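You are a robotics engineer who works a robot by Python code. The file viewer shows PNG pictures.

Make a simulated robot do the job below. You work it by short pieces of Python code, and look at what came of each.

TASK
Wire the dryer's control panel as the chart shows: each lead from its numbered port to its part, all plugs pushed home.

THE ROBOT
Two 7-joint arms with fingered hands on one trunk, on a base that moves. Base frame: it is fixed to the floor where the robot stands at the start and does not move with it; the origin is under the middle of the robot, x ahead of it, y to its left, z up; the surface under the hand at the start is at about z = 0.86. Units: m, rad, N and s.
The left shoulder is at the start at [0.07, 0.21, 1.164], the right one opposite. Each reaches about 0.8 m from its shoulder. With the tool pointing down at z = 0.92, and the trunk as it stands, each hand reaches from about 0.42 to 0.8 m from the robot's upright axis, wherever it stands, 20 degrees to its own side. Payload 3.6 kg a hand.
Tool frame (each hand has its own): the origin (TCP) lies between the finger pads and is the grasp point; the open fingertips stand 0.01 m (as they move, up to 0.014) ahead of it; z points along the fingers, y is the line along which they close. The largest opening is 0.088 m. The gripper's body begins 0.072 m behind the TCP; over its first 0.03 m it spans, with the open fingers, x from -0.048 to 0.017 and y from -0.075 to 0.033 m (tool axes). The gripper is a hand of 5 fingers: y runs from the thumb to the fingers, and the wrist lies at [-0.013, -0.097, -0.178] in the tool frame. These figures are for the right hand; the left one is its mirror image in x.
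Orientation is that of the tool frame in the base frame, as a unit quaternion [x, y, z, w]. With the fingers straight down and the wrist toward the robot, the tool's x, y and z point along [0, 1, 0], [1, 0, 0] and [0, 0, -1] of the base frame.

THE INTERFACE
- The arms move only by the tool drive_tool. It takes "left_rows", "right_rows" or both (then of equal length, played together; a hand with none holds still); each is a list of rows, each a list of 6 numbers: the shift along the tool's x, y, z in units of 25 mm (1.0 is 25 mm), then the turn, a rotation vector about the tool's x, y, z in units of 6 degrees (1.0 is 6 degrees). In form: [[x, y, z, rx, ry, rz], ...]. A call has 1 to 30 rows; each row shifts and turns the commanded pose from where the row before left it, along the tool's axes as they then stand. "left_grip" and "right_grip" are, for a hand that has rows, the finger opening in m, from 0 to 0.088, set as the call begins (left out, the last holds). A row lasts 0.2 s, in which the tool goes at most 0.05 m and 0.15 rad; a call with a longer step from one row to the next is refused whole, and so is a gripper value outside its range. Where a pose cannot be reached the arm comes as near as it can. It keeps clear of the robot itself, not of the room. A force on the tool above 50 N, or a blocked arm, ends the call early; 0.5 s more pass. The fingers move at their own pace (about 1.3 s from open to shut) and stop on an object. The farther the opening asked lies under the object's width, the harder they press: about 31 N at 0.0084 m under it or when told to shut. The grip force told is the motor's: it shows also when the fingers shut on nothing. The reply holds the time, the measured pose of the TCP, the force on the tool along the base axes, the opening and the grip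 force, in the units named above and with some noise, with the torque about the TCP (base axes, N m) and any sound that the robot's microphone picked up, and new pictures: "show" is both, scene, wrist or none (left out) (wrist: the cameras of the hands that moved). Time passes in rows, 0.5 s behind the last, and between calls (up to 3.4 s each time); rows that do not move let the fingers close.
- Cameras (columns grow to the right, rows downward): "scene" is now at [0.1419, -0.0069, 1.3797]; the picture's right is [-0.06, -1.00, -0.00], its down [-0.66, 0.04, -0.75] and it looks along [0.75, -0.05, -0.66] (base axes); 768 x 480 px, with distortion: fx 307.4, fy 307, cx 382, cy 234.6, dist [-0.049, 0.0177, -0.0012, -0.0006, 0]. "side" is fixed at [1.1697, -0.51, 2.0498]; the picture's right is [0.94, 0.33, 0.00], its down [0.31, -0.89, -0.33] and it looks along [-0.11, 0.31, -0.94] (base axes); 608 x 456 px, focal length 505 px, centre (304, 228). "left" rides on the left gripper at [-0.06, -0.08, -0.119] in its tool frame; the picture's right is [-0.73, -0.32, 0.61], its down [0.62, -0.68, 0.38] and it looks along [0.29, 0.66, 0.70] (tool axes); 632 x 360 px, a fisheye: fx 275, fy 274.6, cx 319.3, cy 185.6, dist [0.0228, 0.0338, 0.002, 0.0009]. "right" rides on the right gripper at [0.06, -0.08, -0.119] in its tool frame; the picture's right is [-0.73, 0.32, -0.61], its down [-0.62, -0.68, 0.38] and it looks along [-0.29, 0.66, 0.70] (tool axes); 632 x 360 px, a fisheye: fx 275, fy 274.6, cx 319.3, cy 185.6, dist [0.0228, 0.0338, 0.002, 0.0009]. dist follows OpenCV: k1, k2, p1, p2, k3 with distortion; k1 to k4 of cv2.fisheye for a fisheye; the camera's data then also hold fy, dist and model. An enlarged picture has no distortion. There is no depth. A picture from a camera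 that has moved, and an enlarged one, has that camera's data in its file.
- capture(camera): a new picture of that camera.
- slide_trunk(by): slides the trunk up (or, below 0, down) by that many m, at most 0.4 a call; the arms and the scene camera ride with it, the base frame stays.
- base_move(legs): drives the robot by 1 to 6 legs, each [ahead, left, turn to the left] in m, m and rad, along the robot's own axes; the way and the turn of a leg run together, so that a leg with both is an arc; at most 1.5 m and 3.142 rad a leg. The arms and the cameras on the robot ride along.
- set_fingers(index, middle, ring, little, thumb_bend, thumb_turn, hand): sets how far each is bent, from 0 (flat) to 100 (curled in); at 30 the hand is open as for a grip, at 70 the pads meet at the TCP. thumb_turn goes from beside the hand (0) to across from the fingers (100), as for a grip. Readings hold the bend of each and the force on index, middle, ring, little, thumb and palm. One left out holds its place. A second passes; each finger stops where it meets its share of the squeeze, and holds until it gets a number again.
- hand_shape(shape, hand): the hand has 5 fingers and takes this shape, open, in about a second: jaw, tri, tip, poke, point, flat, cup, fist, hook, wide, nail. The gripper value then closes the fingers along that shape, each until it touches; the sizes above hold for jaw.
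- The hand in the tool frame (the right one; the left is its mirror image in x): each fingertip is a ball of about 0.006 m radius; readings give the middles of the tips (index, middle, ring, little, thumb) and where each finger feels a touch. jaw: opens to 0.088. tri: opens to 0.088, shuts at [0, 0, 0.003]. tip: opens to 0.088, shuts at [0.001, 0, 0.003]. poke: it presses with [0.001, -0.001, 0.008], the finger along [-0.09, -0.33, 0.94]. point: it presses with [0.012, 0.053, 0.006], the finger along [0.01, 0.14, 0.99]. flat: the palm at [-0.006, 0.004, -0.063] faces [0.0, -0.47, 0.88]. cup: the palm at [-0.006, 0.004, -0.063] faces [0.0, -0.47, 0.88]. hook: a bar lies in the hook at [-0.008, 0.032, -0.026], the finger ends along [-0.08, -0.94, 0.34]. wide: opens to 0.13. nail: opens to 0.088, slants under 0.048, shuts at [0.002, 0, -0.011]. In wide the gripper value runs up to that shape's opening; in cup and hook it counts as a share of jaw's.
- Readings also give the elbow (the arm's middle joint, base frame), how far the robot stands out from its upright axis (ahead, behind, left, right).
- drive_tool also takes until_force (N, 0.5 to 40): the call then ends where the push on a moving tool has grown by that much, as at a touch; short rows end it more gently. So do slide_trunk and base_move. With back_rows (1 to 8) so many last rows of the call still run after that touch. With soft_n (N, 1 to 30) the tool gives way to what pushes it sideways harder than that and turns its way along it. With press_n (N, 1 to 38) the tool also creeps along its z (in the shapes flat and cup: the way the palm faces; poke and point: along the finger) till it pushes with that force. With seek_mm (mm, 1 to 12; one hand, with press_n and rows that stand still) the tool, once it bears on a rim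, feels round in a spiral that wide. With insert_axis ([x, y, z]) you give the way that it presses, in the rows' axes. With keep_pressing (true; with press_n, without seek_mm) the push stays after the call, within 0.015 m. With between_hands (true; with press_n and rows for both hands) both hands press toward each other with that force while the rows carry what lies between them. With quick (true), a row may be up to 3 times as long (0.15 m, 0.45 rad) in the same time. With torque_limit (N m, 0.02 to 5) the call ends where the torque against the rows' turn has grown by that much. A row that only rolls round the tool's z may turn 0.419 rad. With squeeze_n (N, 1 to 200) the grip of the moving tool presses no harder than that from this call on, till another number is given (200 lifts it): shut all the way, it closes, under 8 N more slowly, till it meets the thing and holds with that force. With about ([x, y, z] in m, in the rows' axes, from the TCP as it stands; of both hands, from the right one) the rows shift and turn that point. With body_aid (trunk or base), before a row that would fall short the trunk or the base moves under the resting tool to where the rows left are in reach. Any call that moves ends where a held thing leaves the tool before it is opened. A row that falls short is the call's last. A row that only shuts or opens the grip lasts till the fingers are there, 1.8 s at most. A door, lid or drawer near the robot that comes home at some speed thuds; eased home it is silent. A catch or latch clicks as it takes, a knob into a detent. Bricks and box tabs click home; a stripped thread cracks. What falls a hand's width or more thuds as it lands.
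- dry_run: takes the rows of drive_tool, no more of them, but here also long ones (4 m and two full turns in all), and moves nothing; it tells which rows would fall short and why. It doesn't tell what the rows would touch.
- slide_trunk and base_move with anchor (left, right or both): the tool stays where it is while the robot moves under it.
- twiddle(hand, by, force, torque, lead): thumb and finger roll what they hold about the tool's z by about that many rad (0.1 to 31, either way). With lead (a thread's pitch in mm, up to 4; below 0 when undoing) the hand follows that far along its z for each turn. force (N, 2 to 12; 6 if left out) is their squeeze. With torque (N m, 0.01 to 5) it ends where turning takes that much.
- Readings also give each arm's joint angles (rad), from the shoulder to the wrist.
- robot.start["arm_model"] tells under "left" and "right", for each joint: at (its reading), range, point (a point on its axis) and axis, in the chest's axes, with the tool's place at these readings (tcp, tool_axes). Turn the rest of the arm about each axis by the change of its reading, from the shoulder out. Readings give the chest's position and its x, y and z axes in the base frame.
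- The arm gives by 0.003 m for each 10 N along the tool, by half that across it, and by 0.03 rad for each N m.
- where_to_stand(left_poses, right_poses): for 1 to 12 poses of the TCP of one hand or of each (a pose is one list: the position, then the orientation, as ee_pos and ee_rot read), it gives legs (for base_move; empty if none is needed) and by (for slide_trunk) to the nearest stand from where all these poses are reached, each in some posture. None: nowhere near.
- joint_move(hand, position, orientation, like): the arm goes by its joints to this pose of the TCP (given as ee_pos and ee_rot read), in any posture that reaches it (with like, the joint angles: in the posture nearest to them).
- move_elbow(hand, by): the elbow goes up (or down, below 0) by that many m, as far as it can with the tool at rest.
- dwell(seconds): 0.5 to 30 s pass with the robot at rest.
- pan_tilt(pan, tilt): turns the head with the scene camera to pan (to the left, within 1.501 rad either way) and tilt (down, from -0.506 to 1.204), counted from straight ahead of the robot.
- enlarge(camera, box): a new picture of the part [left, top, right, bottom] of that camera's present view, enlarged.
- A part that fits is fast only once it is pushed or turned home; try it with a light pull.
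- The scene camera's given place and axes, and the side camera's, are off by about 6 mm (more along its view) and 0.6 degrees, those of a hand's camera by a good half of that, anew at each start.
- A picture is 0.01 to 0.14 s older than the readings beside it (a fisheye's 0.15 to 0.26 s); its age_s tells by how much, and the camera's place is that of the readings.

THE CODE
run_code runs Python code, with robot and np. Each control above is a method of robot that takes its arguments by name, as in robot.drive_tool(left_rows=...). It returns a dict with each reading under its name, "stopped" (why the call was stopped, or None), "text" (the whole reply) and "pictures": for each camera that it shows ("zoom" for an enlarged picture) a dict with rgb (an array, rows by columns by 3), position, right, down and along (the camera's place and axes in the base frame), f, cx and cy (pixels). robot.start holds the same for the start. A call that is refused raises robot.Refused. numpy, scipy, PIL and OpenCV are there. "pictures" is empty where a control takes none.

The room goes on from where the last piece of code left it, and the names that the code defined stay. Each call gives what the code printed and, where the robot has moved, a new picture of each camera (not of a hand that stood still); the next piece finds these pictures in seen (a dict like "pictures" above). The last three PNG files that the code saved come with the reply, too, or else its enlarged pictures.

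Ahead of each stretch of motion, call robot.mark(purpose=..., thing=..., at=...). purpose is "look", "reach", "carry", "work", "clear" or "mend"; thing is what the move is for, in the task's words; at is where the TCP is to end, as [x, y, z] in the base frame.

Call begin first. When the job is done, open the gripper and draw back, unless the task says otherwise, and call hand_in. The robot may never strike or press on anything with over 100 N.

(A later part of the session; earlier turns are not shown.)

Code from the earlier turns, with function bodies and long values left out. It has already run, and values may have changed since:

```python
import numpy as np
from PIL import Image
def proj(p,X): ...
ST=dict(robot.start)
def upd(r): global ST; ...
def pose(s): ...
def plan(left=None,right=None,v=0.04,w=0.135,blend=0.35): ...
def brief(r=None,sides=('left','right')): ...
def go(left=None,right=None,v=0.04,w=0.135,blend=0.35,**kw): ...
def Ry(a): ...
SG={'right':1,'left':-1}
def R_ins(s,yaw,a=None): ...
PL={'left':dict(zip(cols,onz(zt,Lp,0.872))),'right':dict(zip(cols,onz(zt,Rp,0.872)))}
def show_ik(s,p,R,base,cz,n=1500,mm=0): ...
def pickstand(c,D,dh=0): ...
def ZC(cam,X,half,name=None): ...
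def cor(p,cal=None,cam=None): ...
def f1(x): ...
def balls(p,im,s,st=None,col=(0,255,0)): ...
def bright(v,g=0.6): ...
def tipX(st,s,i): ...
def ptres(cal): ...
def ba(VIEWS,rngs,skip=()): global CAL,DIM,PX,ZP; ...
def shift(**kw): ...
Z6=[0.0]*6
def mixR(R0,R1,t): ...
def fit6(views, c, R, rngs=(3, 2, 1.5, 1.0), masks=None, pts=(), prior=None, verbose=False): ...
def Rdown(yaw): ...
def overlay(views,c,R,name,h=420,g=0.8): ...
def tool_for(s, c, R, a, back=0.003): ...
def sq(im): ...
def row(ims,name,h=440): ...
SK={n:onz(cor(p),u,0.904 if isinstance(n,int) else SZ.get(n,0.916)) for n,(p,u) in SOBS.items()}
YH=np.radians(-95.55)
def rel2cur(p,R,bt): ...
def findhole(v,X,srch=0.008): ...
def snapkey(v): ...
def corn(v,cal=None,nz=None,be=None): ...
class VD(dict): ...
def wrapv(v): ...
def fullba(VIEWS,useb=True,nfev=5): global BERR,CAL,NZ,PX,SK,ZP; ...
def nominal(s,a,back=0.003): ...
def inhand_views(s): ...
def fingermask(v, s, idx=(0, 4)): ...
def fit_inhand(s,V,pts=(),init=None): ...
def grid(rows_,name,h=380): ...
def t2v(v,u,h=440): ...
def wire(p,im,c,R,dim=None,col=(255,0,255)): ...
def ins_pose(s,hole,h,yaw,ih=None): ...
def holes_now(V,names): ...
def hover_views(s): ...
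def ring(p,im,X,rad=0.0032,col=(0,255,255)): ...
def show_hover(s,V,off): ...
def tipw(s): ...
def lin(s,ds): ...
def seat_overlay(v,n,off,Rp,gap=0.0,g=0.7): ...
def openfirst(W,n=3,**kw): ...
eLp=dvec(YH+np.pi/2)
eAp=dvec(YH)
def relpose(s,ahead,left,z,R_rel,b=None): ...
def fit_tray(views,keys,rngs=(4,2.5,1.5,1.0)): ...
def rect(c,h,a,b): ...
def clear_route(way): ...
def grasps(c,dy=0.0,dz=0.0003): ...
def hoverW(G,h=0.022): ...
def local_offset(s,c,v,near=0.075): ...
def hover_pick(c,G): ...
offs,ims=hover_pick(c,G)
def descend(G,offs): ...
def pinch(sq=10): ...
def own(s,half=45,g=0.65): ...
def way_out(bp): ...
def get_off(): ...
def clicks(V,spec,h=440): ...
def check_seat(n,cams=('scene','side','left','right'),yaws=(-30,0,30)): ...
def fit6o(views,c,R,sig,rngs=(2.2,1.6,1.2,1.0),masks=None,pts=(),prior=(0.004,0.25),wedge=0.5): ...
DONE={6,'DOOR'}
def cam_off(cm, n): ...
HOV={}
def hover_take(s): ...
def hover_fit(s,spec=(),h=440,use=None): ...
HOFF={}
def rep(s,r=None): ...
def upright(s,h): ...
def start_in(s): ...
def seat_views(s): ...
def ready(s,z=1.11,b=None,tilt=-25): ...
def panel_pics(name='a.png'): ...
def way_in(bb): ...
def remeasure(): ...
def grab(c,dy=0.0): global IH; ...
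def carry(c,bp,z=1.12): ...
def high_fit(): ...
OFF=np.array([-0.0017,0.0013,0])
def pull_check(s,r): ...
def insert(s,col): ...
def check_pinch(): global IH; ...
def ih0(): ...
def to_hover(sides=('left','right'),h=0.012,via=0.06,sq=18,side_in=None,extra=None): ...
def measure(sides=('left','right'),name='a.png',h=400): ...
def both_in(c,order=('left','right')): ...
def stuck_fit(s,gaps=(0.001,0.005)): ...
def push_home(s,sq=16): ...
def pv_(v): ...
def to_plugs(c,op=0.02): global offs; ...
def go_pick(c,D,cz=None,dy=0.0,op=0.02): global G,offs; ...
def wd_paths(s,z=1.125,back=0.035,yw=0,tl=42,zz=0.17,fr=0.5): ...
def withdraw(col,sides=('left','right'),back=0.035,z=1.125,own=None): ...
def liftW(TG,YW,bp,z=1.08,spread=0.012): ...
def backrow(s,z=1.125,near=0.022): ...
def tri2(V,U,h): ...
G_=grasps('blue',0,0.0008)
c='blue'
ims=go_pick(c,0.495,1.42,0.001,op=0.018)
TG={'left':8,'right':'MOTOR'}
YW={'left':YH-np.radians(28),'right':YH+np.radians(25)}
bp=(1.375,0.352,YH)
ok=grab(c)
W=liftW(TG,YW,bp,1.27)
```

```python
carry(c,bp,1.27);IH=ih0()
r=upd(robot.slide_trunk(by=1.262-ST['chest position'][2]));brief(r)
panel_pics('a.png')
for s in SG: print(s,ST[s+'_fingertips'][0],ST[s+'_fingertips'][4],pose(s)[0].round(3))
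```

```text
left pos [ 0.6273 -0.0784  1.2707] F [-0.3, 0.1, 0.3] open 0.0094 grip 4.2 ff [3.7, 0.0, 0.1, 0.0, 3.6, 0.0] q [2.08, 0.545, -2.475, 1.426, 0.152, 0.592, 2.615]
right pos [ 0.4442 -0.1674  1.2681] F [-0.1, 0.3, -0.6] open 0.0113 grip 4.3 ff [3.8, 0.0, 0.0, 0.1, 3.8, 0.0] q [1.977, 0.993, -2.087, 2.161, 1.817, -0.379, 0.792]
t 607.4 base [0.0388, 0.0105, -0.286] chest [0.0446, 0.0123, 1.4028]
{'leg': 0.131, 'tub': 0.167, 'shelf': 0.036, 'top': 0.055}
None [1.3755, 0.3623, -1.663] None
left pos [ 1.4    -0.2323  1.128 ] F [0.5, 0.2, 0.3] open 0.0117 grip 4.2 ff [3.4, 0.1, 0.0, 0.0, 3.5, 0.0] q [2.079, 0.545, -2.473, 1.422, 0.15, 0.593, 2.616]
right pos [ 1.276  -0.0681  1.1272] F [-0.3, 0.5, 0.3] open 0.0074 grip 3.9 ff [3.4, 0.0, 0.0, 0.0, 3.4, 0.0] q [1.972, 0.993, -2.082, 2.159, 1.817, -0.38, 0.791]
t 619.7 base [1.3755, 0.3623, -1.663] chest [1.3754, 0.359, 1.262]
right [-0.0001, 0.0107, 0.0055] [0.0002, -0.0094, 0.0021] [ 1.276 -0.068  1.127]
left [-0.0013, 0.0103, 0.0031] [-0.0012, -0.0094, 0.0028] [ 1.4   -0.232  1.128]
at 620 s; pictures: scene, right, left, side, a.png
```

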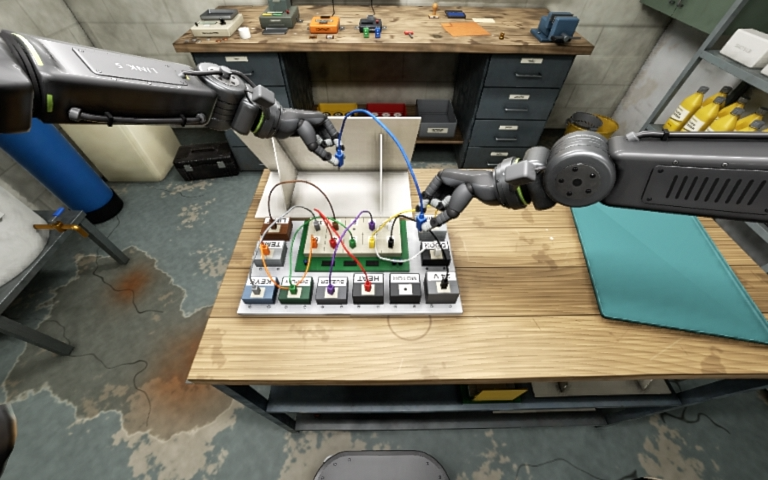

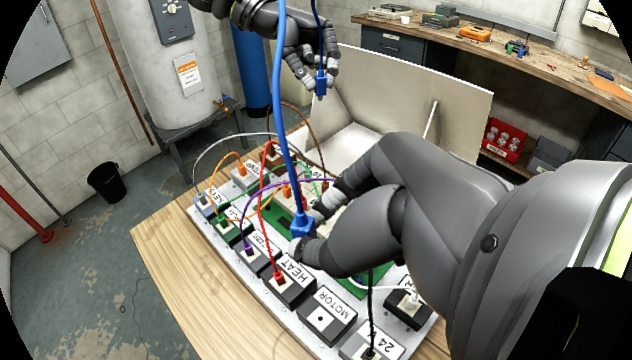

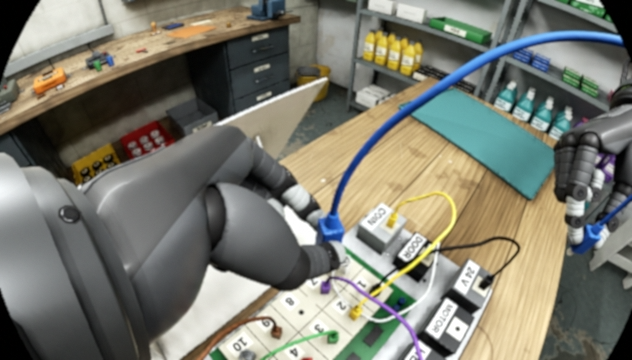

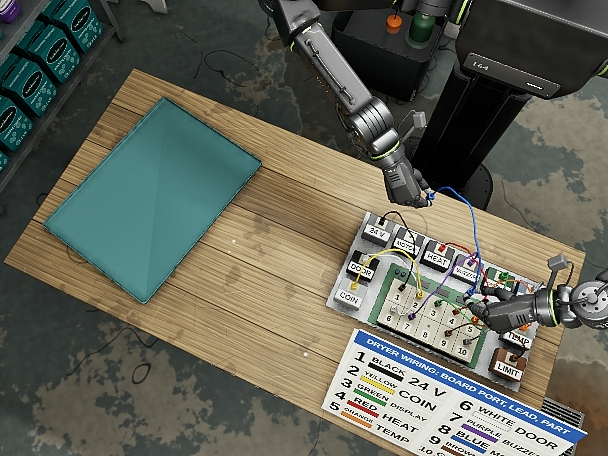

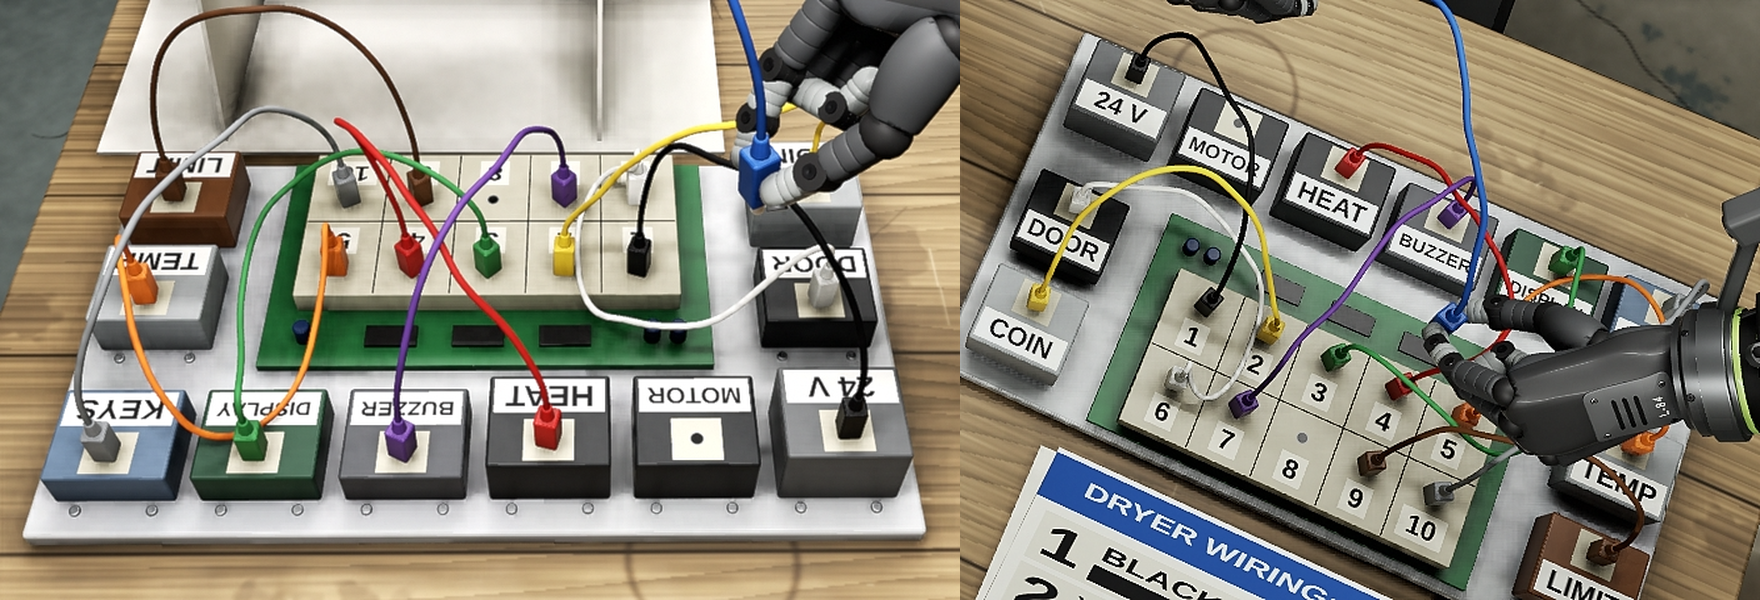

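```python
XM=SK['MOTOR']+OFF;X8=SK[8]+OFF
W={'left':[ins_pose('left',X8-0.003*eAp,0.15,YW['left']),ins_pose('left',X8+0.01*eAp,0.065,YW['left']),ins_pose('left',X8,0.012,YW['left'])],
   'right':[ins_pose('right',XM-0.042*eAp+0.01*eLp,0.14,YW['right']),ins_pose('right',XM-0.042*eAp+0.01*eLp,0.062,YW['right']),ins_pose('right',XM-0.008*eAp,0.03,YW['right']),ins_pose('right',XM,0.012,YW['right'])]}
d=robot.dry_run(**plan(**W,v=0.025))['text'];print(d[:200]);assert d.startswith('every')
r=go(**W,v=0.025,squeeze_n=18,until_force=6);brief(r)
def measure2(h=500):
    for s in SG:
        hover_take(s)
        for v in HOV[s]:
            if v['cam']=='scene' and not v['nh']: v['off']=np.array([-0.0032,0.0027,0]);v['nh']=1
    import io,contextlib
    with contextlib.redirect_stdout(io.StringIO()):
        for s in SG: hover_fit(s)
    grid([hover_fit(s) for s in('left','right')],'a.png',h)
measure2()
```

```text
every row is in reach
left fingertips at the last pose, as now bent (base frame): [[1.379, -0.274, 0.929], [1.42, -0.285, 0.961], [1.432, -0.293, 0.956], [1.441, -0.297, 0.953], [1.391, -0.258, 0.929]
left pos [ 1.3862 -0.2689  0.9324] F [-0.3, -0.2, 0.7] open 0.0093 grip 8.5 ff [7.3, 0.1, 0.0, 0.1, 7.3, 0.0] q [1.454, 0.375, -2.238, 0.867, 0.133, 0.654, 2.347]
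right pos [ 1.286  -0.0806  0.9444] F [0.0, 0.5, -0.5] open 0.0071 grip 8.1 ff [7.6, 0.1, 0.1, 0.1, 7.7, 0.0] q [1.517, 0.813, -2.161, 1.906, 0.991, -0.063, 1.297]
t 628.9 base [1.3755, 0.3623, -1.663] chest [1.3739, 0.3573, 1.2639]
left 8 tip-hole [ 1.5 -4.6 12. ] axis [ 0.053 -0.091 -0.994] ih [2.1 0.5 5.9] cost 1.9 offs [('left', [-1.7, 1.3], 0), ('scene', [-3.2, 2.7], 1), ('right', [-1.7, 1.3], 0)] [[-0.1, 0.4], [0.1, -0.2], [-0.3, 0.4]]
right MOTOR tip-hole [-0.4 -0.5 10.6] axis [-0.088 -0.017 -0.996] ih [-0.4 -1.   3.9] cost 1.3 offs [('right', [-1.7, 1.3], 0), ('scene', [-3.2, 2.7], 1), ('left', [-1.7, 1.8], 1)] [[-0.3, 0.0], [0.0, -0.0], [-0.0, 0.0]]
at 629 s; pictures: scene, right, left, side, a.png
```

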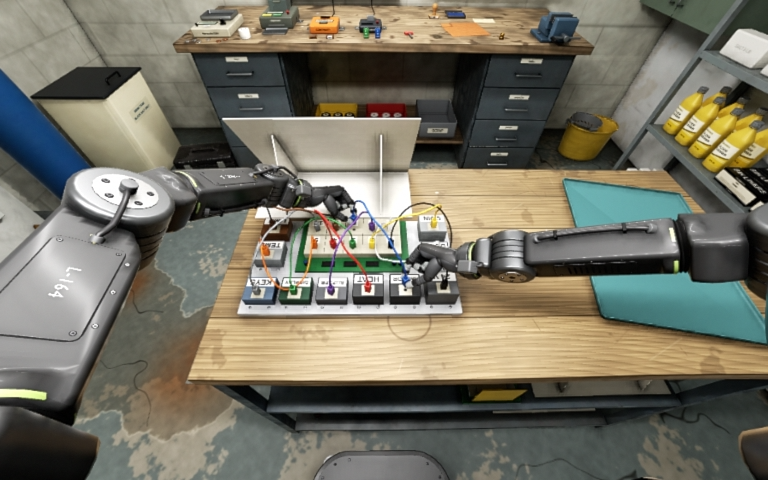

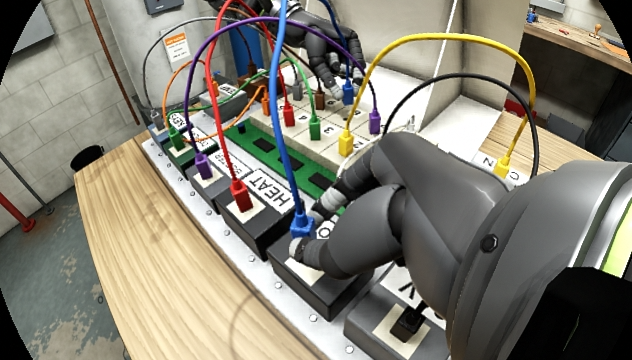

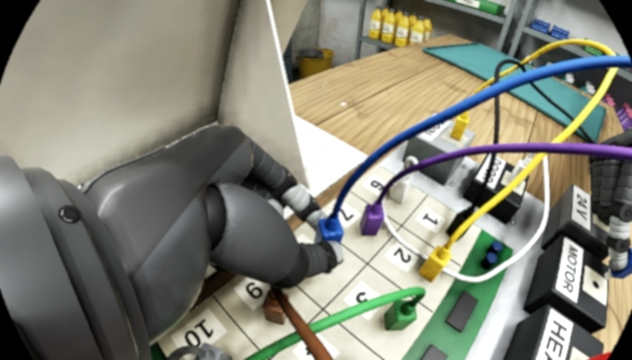

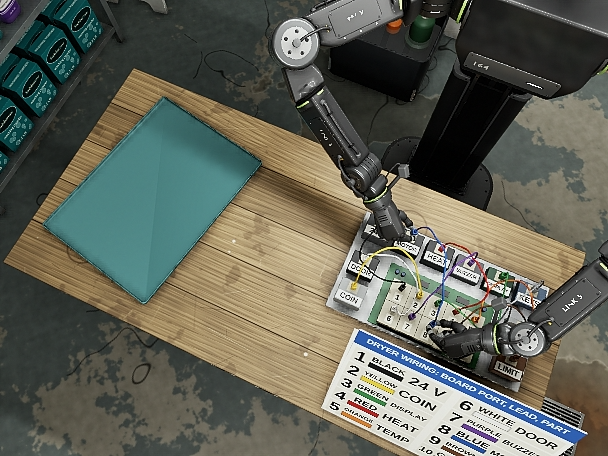

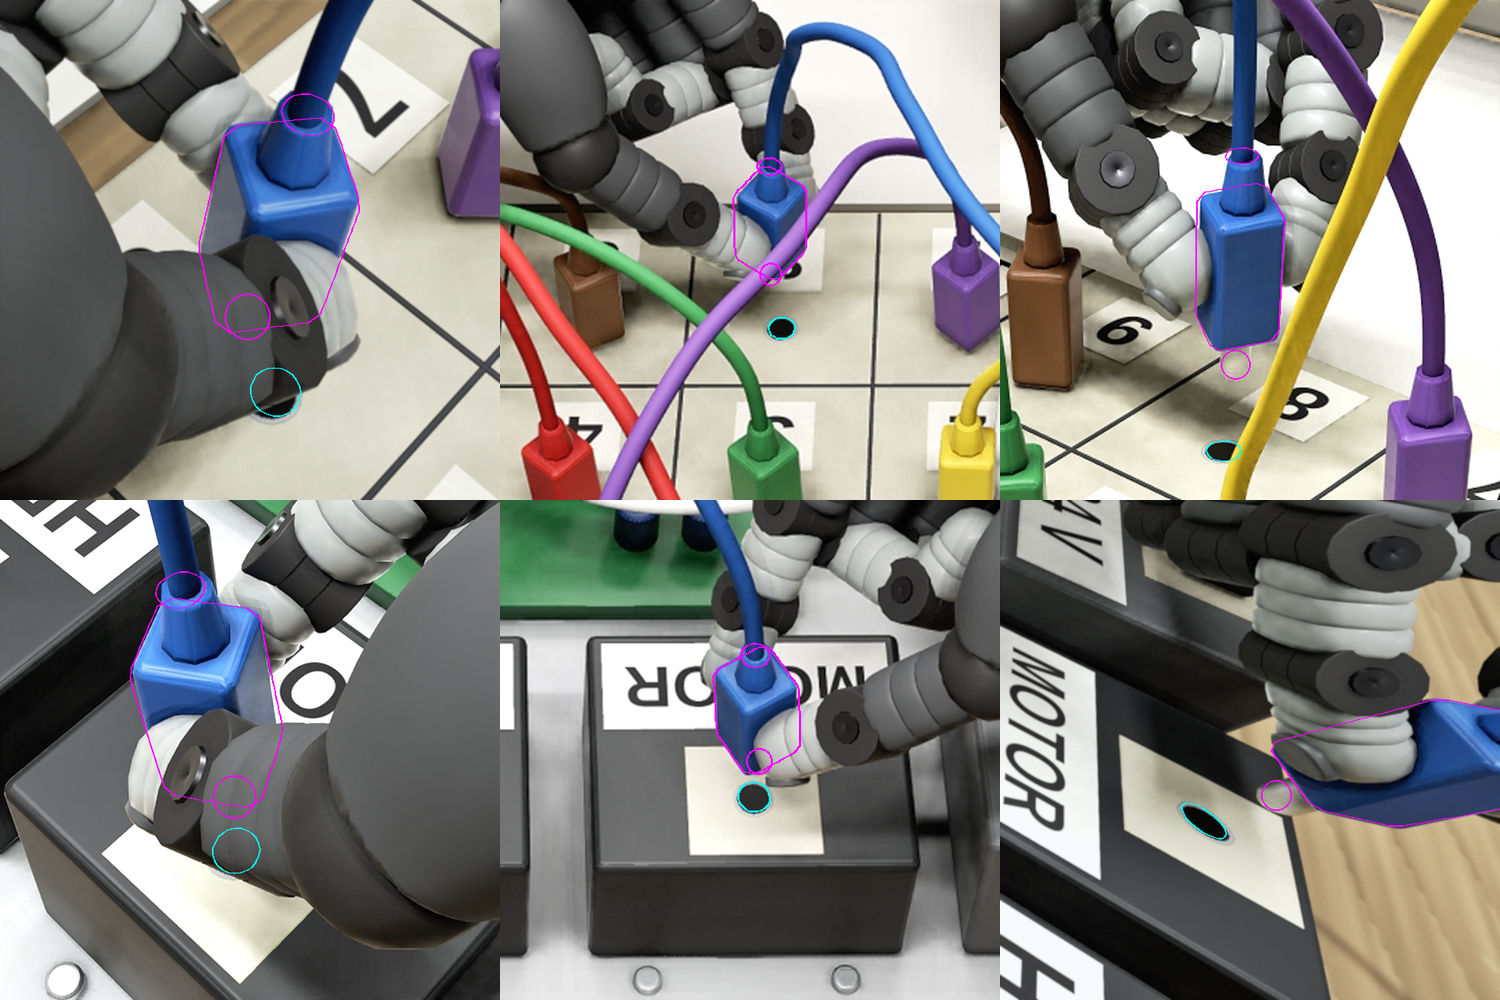

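```python
ok=both_in(c);print(ok,DONE)
```

```text
left tip-hole [-0.5  0.2 -4.7] F [0.3, 0.5, 0.5] grip 15.5 tips [-0.001, 0.0092, 0.0026] [0.0009, -0.0087, 0.0023] stop stopped in row 8 (left HEARD None
  left tip-hole [  2.4   1.7 -13.4] F [-0.5, -1.68, 13.91] grip 16.4 tips [-0.0014, 0.0092, 0.0031] [-0.0002, -0.0089, 0.0021] stop  HEARD snap
  left tip-hole [ 1.8  1.6 -9.1] F [-1.32, -0.88, -4.17] grip 16.1 tips [-0.0014, 0.0092, 0.0031] [0.002, -0.0074, 0.0022] stop  HEARD None
8 pull -4.2
  right tip-hole [ 0.3  1.4 -3.3] F [-0.4, -0.4, -1.5] grip 13.2 tips [0.0033, 0.0102, 0.0042] [-0.0002, -0.0091, 0.0021] stop stopped in row 6 (righ HEARD None
  right tip-hole [ -1.4  -0.2 -10.8] F [-1.79, -1.14, 15.9] grip 16.4 tips [0.0024, 0.0103, 0.0022] [0.003, -0.0086, 0.0018] stop  HEARD None
NO SNAP
False {1, 2, 3, 4, 5, 6, 7, 8, 9, 10, 'KEYS', 'HEAT', 'DISPLAY', 'DOOR', 'TEMP', 'BUZZER', 'LIMIT', '24V', 'COIN'}
at 639 s; pictures: scene, right, left, side, b.png
```

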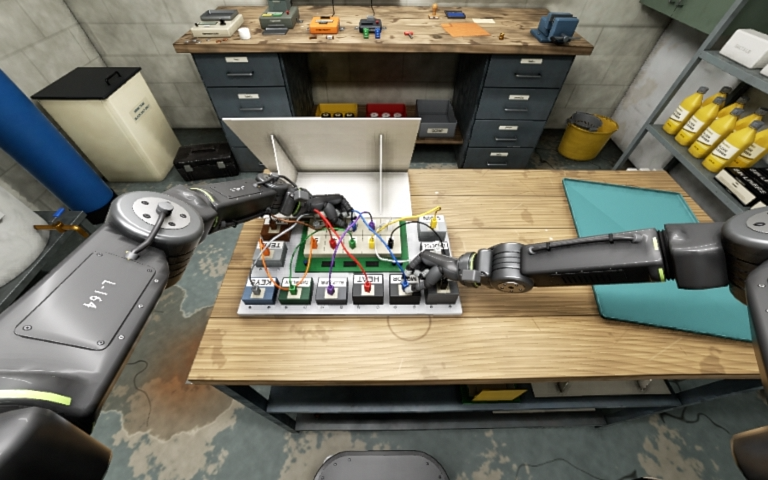

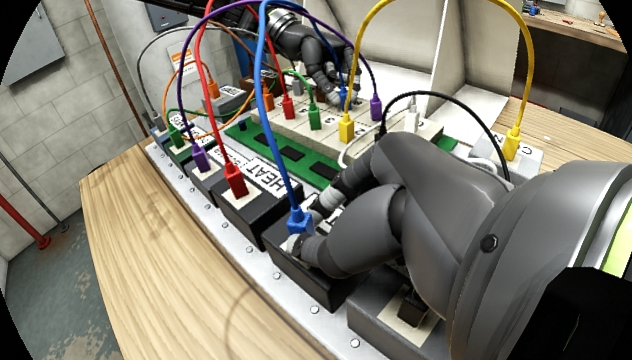

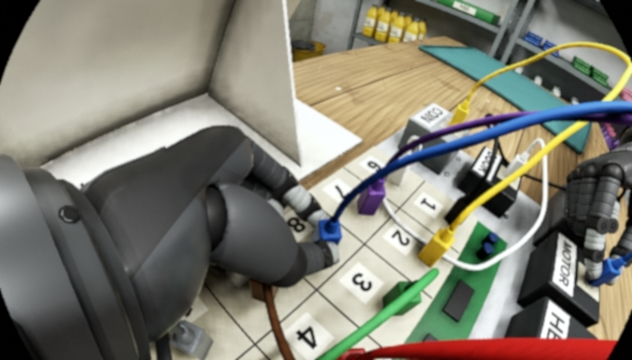

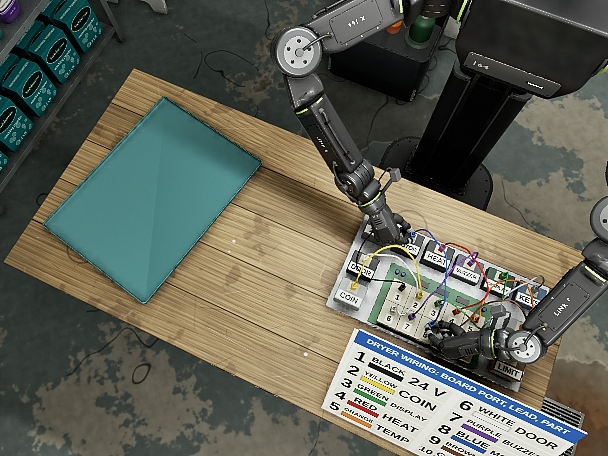

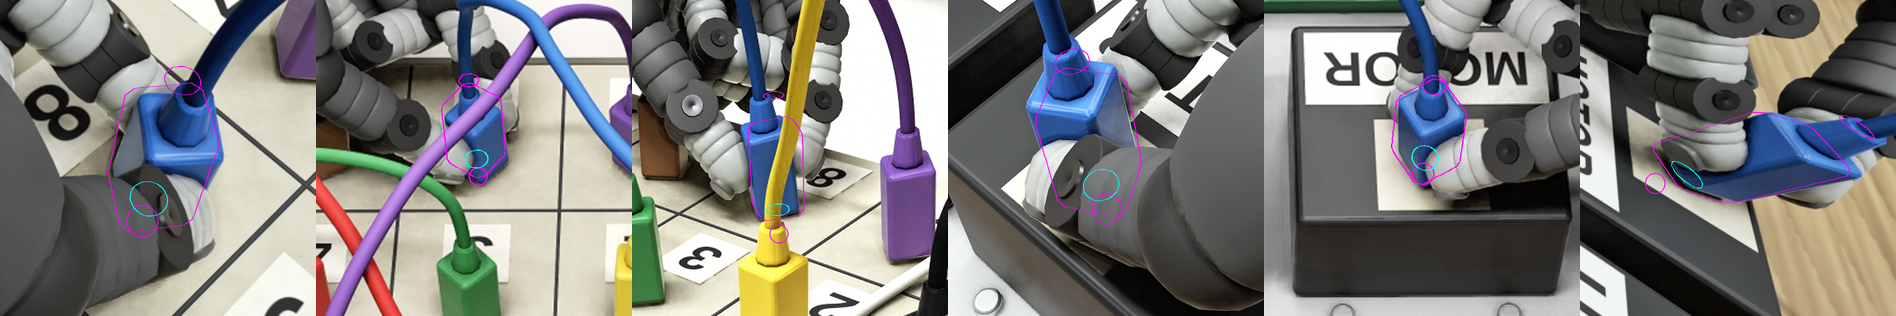

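```python
print(ST['right_finger forces'],ST['right_touch'],ST['right_wrist_force'],ST.get('right_wrist_torque'))
c_,R_,ims=stuck_fit('right')
print('tool y',pose('right')[1][:,1].round(2),'plug in tool',(pose('right')[1].T@(c_+HOFF['right']-pose('right')[0])*1000).round(1))
grid([ims[:3],[ims[3],bright(ZC('scene',SK['24V']+[0.01,0,0.03],25),0.6),bright(ZC('right',SK['24V']+[0,0,0.03],60),0.5)]],'a.png',520)
```

```text
[17.2, 0.0, 0.0, 7.4, 16.6, 0.0] [[0.0023, 0.0075, 0.0032], None, None, [-0.0398, 0.0091, -0.0345], [0.0041, -0.0052, 0.0022]] [-1.5, -1.9, 15.9] [-0.23, 0.37, -0.01]
MOTOR front-socket [-0.2 -0.1  1.3] axis [-0.066 -0.002 -0.998] yaw -12.0 cost 6.1
tool y [ 0.34 -0.94  0.02] plug in tool [ 2.2 -0.2  3.7]
at 639 s; pictures: a.png
```

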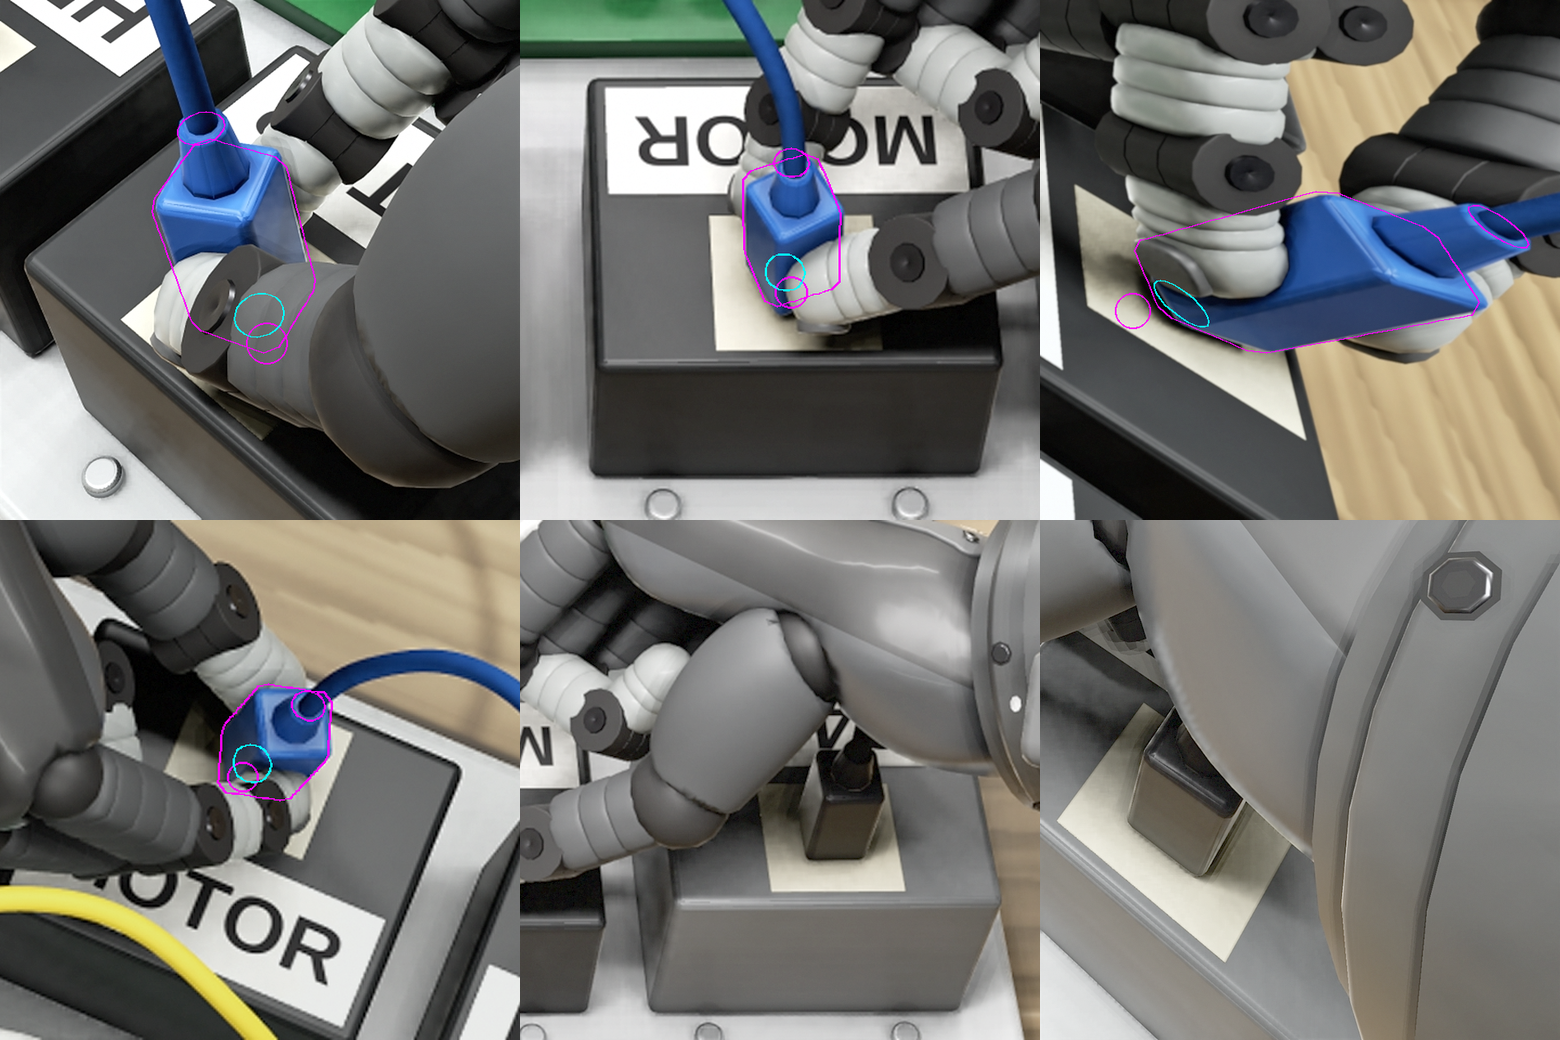

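```python
s='right';p,R=pose(s)
robot.mark(purpose='work',thing='blue lead into MOTOR',at=(p+[-0.001,0,-0.002]).tolist())
R2=R@Ry(-np.radians(5.5));print('little finger rises',((R2-R)@np.array([-0.0398,0.0091,-0.0345]))[2].round(4))
rows=[[float(x) for x in np.r_[R.T@np.array([-0.0004,0,0])/0.025,0,-5.5/6/3,0]]]*3+[[float(x) for x in np.r_[R2.T@np.array([0,0,-0.001])/0.025,0,0,0]]]*2+[Z6]*2
r=upd(robot.drive_tool(right_rows=rows,until_force=8));rep(s,r);print(ST['right_finger forces'])
if 'snap' in str(r.get('heard')):
    F=pull_check(s,r);print('pull',F)
    if F<-1: DONE.add('MOTOR')
c_,R_,ims=stuck_fit('right',gaps=(0.0,0.001));grid([ims],'a.png',450);print(len(DONE))
```

```text
little finger rises 0.005
  right tip-hole [ -4.   -2.4 -12.4] F [0.0, -2.23, 15.2] grip 16.1 tips [0.0024, 0.0103, 0.0022] [0.002, -0.009, 0.0015] stop  HEARD snap
[18.8, 0.1, 0.0, 0.1, 17.6, 0.0]
  right tip-hole [-2.8  2.  -7.4] F [2.35, -0.65, -5.5] grip 15.9 tips [0.0024, 0.0103, 0.0022] [-0.0023, -0.0081, 0.0027] stop  HEARD None
pull -5.5
MOTOR front-socket [ 0.  -0.4  0.7] axis [ 0.034 -0.06  -0.998] yaw 6.0 cost 1.9
20
at 642 s; pictures: scene, right, side, a.png
```

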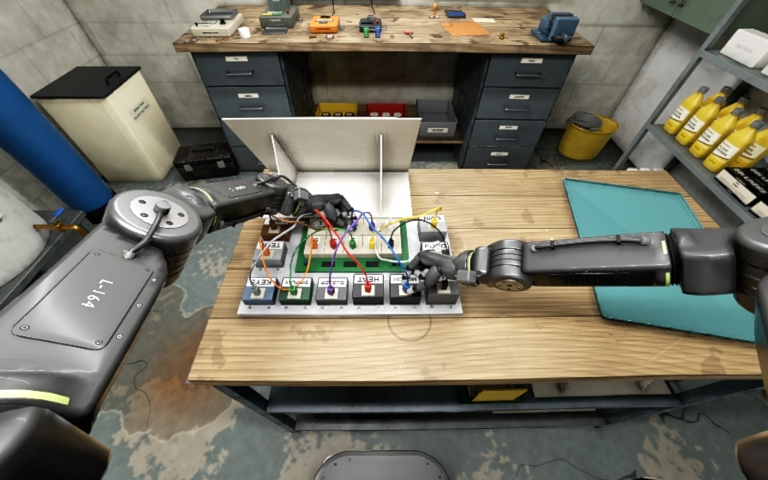

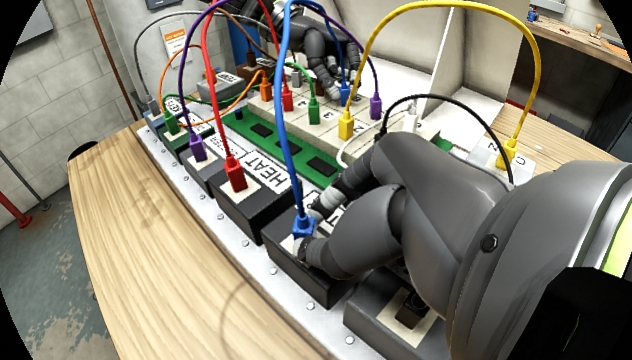

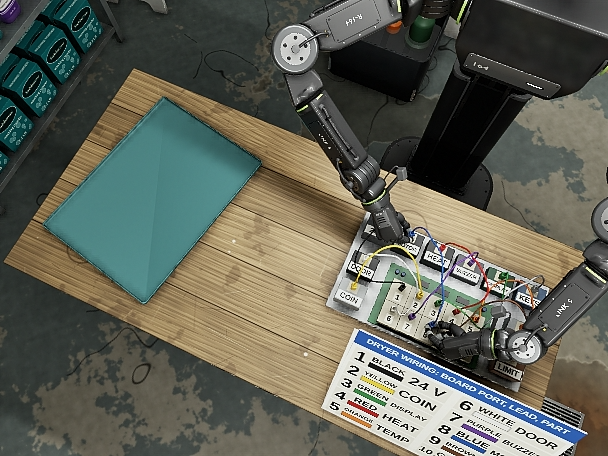

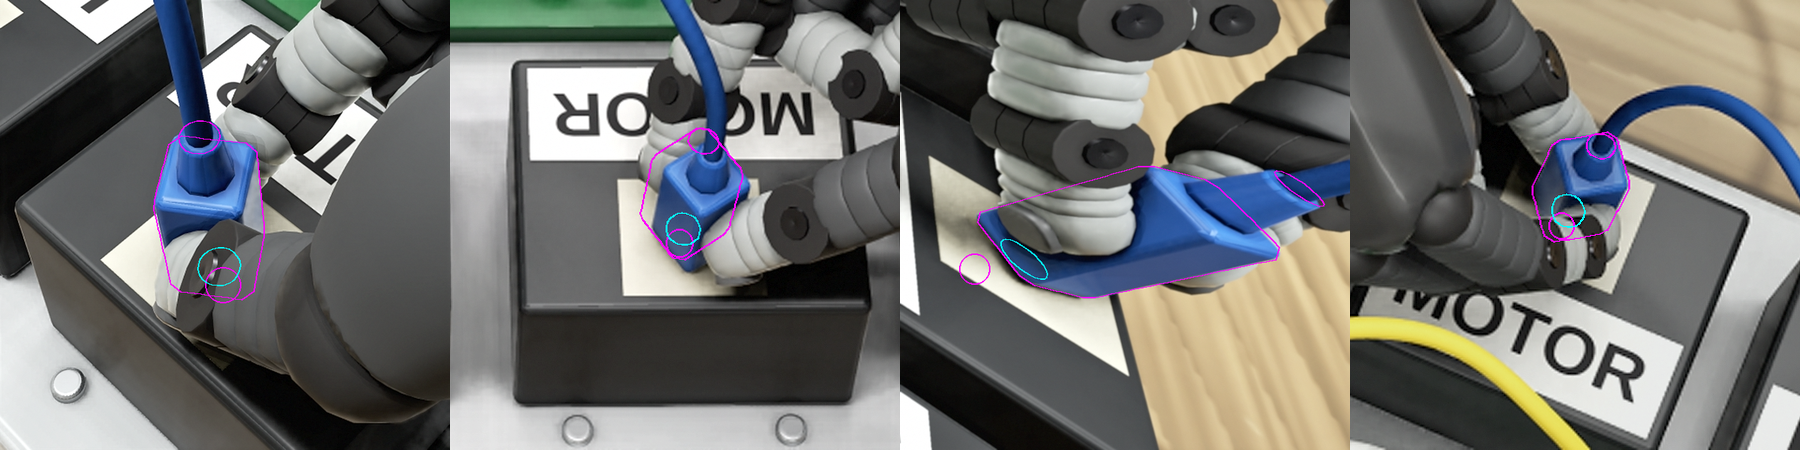

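```python
X=np.array([1.49,-0.26,0.99])
grid([[bright(ZC('scene',X,52),0.7),bright(ZC('right',X,55),0.7),bright(ZC('side',X,50),0.7)]],'a.png',600)
pL,RL=pose('left');pR,RR=pose('right')
Rf={s:R_ins(s,YH+SG[s]*np.radians(10),np.radians(45)) for s in SG}
WF={'left':[(pL+[0.006,-0.001,0.035],RL),(pL+[0.016,0.02,0.12],RL),(np.array([1.46,-0.19,1.13]),mixR(RL,Rf['left'],0.4)),(np.array([1.60,-0.06,1.15]),Rf['left'])],
    'right':[(pR+[-0.003,0.002,0.035],RR),(pR+[-0.012,0.012,0.12],RR),(np.array([1.22,-0.04,1.12]),mixR(RR,Rf['right'],0.5)),(np.array([1.14,-0.03,1.15]),Rf['right'])]}
print(robot.dry_run(**plan(**WF,v=0.03))['text'][:300])
```

```text
left hand would fall short: row 12, 13, 14, 15, 16 (row 12: joint 3, 7 at its end (1 is at the shoulder); short by 0.012 m and 0.017 rad; another posture of the arm reaches the last pose; with body_aid the robot looks for a place from which the rows are in reach)
left fingertips at the last pose, as
at 642 s; pictures: scene, side, a.png
```

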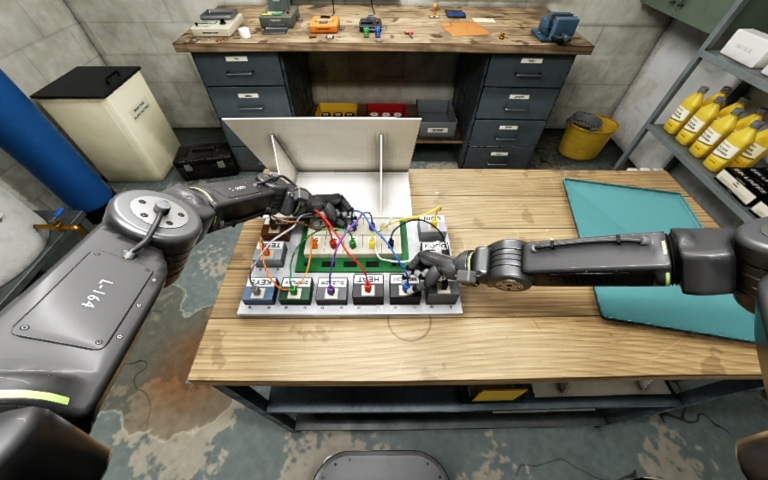

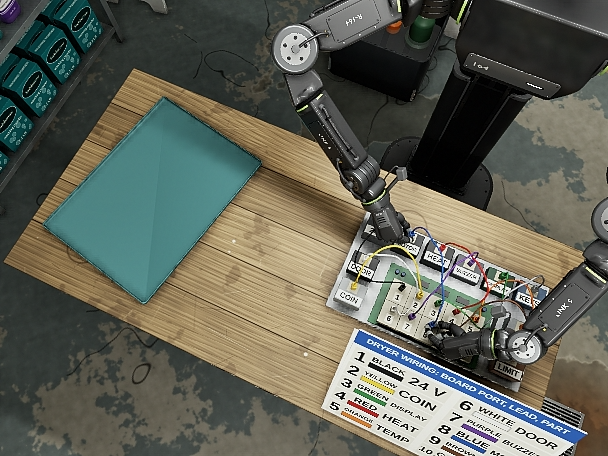

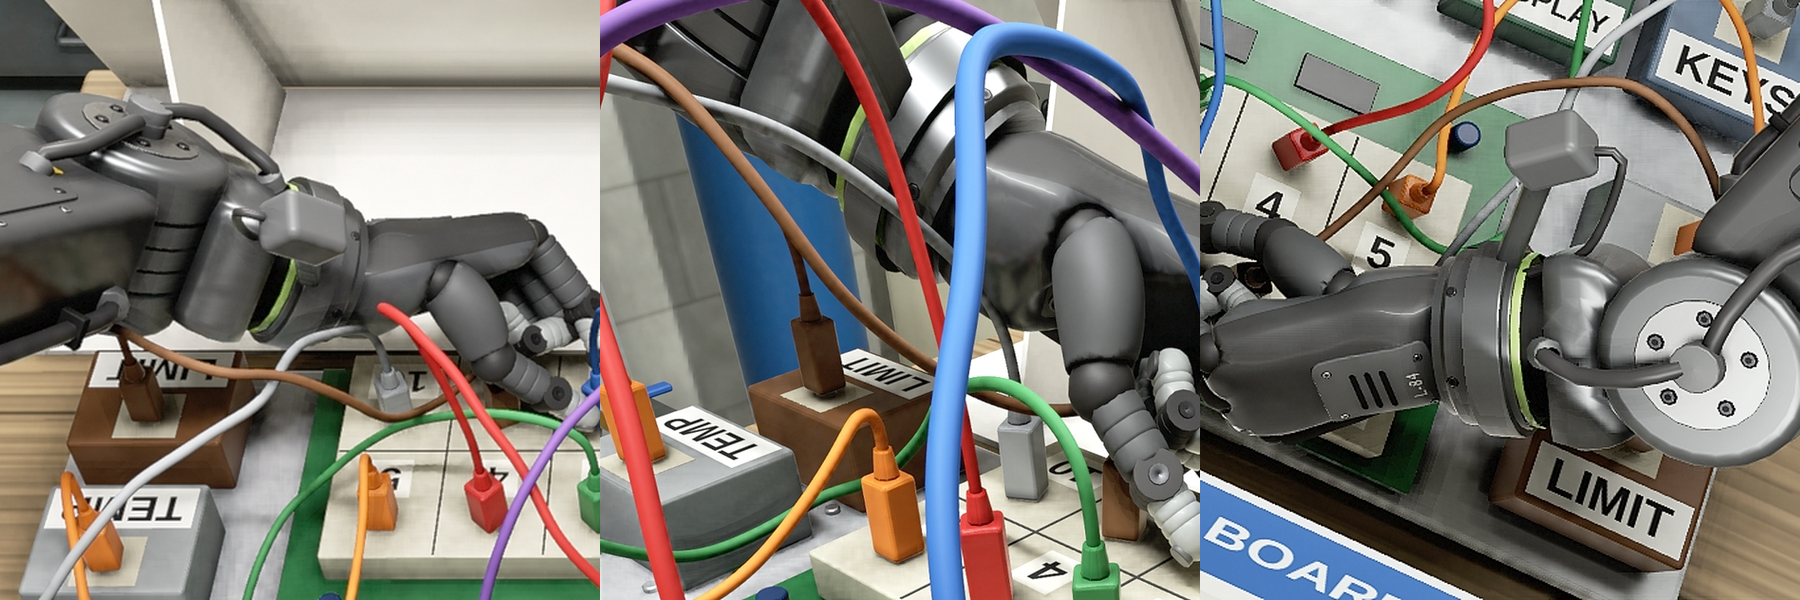

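```python
for yw,tl,pf in((10,42,(1.56,-0.10,1.15)),(0,40,(1.56,-0.10,1.15)),(10,35,(1.55,-0.12,1.15)),(-15,38,(1.52,-0.17,1.15)),(-28,40,(1.48,-0.2,1.15))):
    Rl=R_ins('left',YH+np.radians(yw),np.radians(tl))
    WF['left']=[(pL+[0.006,-0.001,0.035],RL),(pL+[0.016,0.02,0.12],mixR(RL,Rl,0.1)),(np.array([1.45,-0.205,1.125]),mixR(RL,Rl,0.55)),(np.array(pf),Rl)]
    d=robot.dry_run(**plan(**WF,v=0.03))['text'];print(yw,tl,d[:100])
    if d.startswith('every'): break
assert d.startswith('every')
robot.mark(purpose='clear',thing='blue lead',at=list(pf))
r=openfirst(WF,n=2,v=0.03,left_grip=0.024,right_grip=0.024);brief(r);print(r.get('heard'))
panel_pics('a.png')
```

```text
10 42 left hand would fall short: row 10, 11, 12, 13, 14, 15 (row 10: joint 3, 7 at its end (1 is at the s
0 40 left hand would fall short: row 11, 12, 13, 14, 15 (row 11: joint 3, 7 at its end (1 is at the shoul
10 35 left hand would fall short: row 9, 10, 11, 12, 13, 14 (row 9: joint 3, 7 at its end (1 is at the sho
-15 38 left hand would fall short: row 12 (row 12: joint 3, 7 at its end (1 is at the shoulder); short by 0
-28 40 every row is in reach
left fingertips at the last pose, as now bent (base frame): [[1.472, -0.204, 1
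left pos [ 1.479  -0.198   1.1507] F [-0.3, -0.5, 0.2] open 0.025 grip 0.2 ff [0.0, 0.1, 0.1, 0.0, 0.0, 0.1] q [2.236, 0.787, -2.527, 1.595, -0.065, 0.653, 2.693]
right pos [ 1.1374 -0.0294  1.1499] F [-1.0, -0.4, -0.2] open 0.0236 grip 0.0 ff [0.0, 0.1, 0.1, 0.1, 0.0, 0.1] q [2.15, 1.58, -2.129, 2.295, 1.857, -0.637, 0.682]
t 646.6 base [1.3755, 0.3623, -1.663] chest [1.3744, 0.3589, 1.2613]
None
at 647 s; pictures: scene, right, left, side, a.png
```

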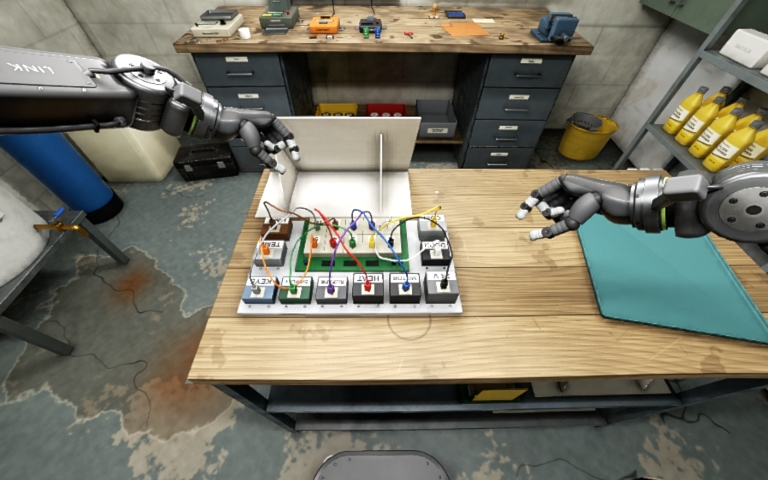

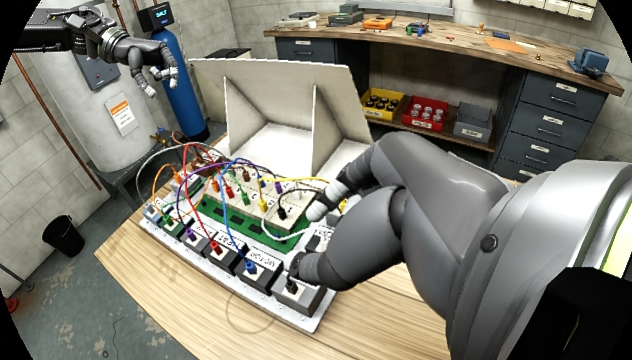

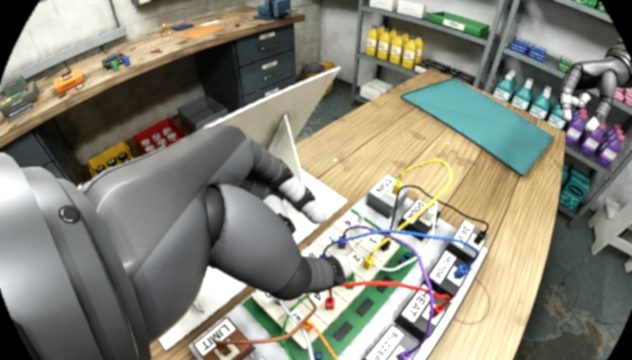

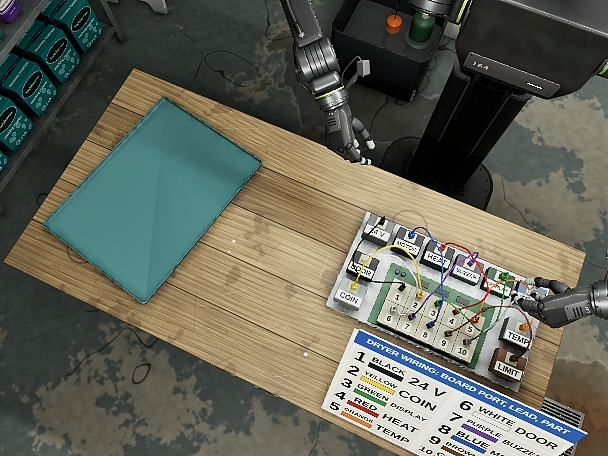

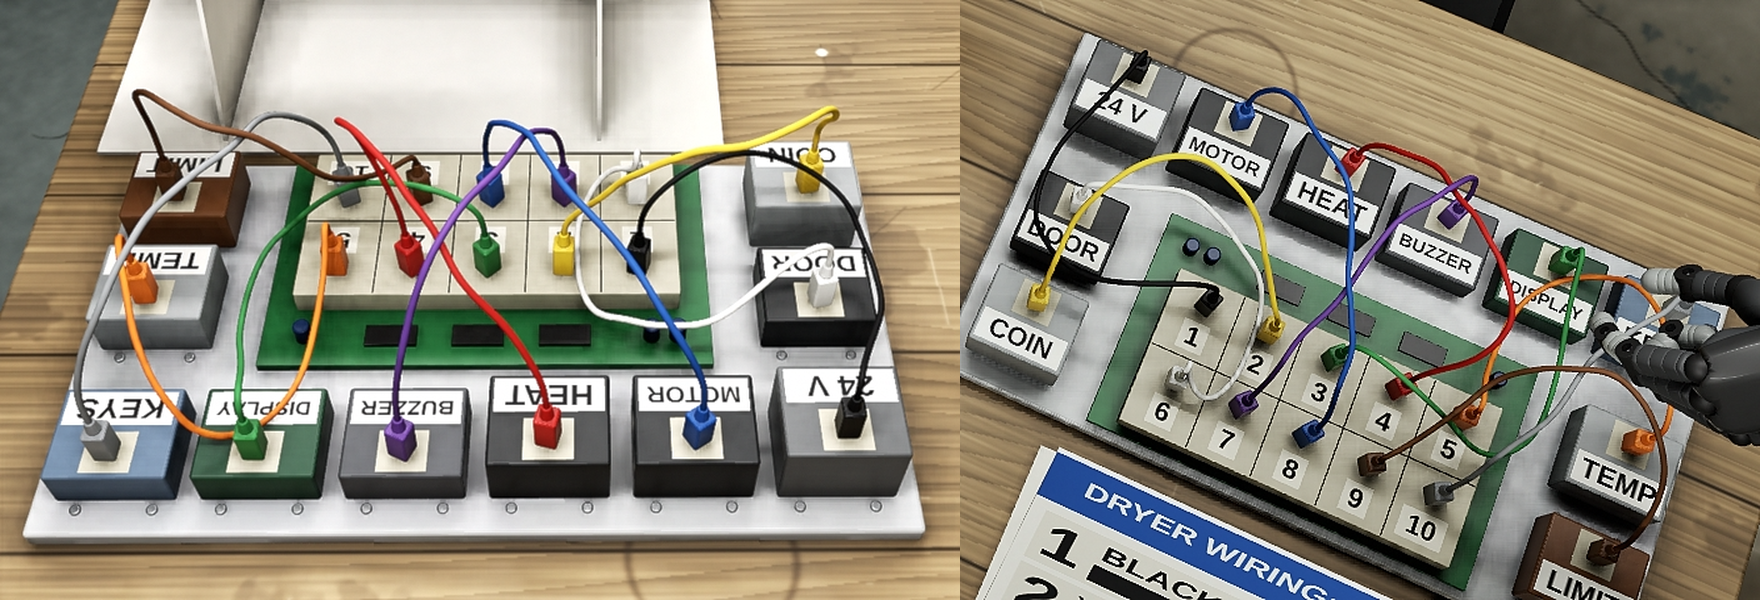

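```python
from PIL import ImageDraw
names=list(range(1,11))+['24V','COIN','DISPLAY','HEAT','TEMP','DOOR','BUZZER','MOTOR','LIMIT','KEYS']
def tile(cm,n,half,o):
    v=ZC(cm,SK[n]+o+[0,0,0.013],half);im=bright(v,0.7 if n in(1,9,'24V','LIMIT') else 0.95)
    p=cor(v);d=ImageDraw.Draw(im)
    for hgt in(0,0.024):
        u=proj(p,SK[n]+o+[0,0,hgt]);d.ellipse([u[0]-4,u[1]-4,u[0]+4,u[1]+4],outline=(0,255,255),width=2)
    H_,W_=v['rgb'].shape[:2];d.text(((W_-H_)/2+8,8),str(n),fill=(255,0,255),font_size=40);return im
T=[tile('scene',n,11,np.array([-0.0032,0.0027,0])) for n in names]
grid([T[i:i+5] for i in range(0,20,5)],'a.png',360)
T2=[tile('right',n,15,OFF) for n in names]
grid([T2[i:i+5] for i in range(0,20,5)],'b.png',360)
v=robot.enlarge(camera='side',box=[318,325,590,456])['pictures']['zoom'];Image.fromarray(v['rgb']).save('c.png')
```

```text
at 647 s; pictures: a.png, b.png, c.png
```

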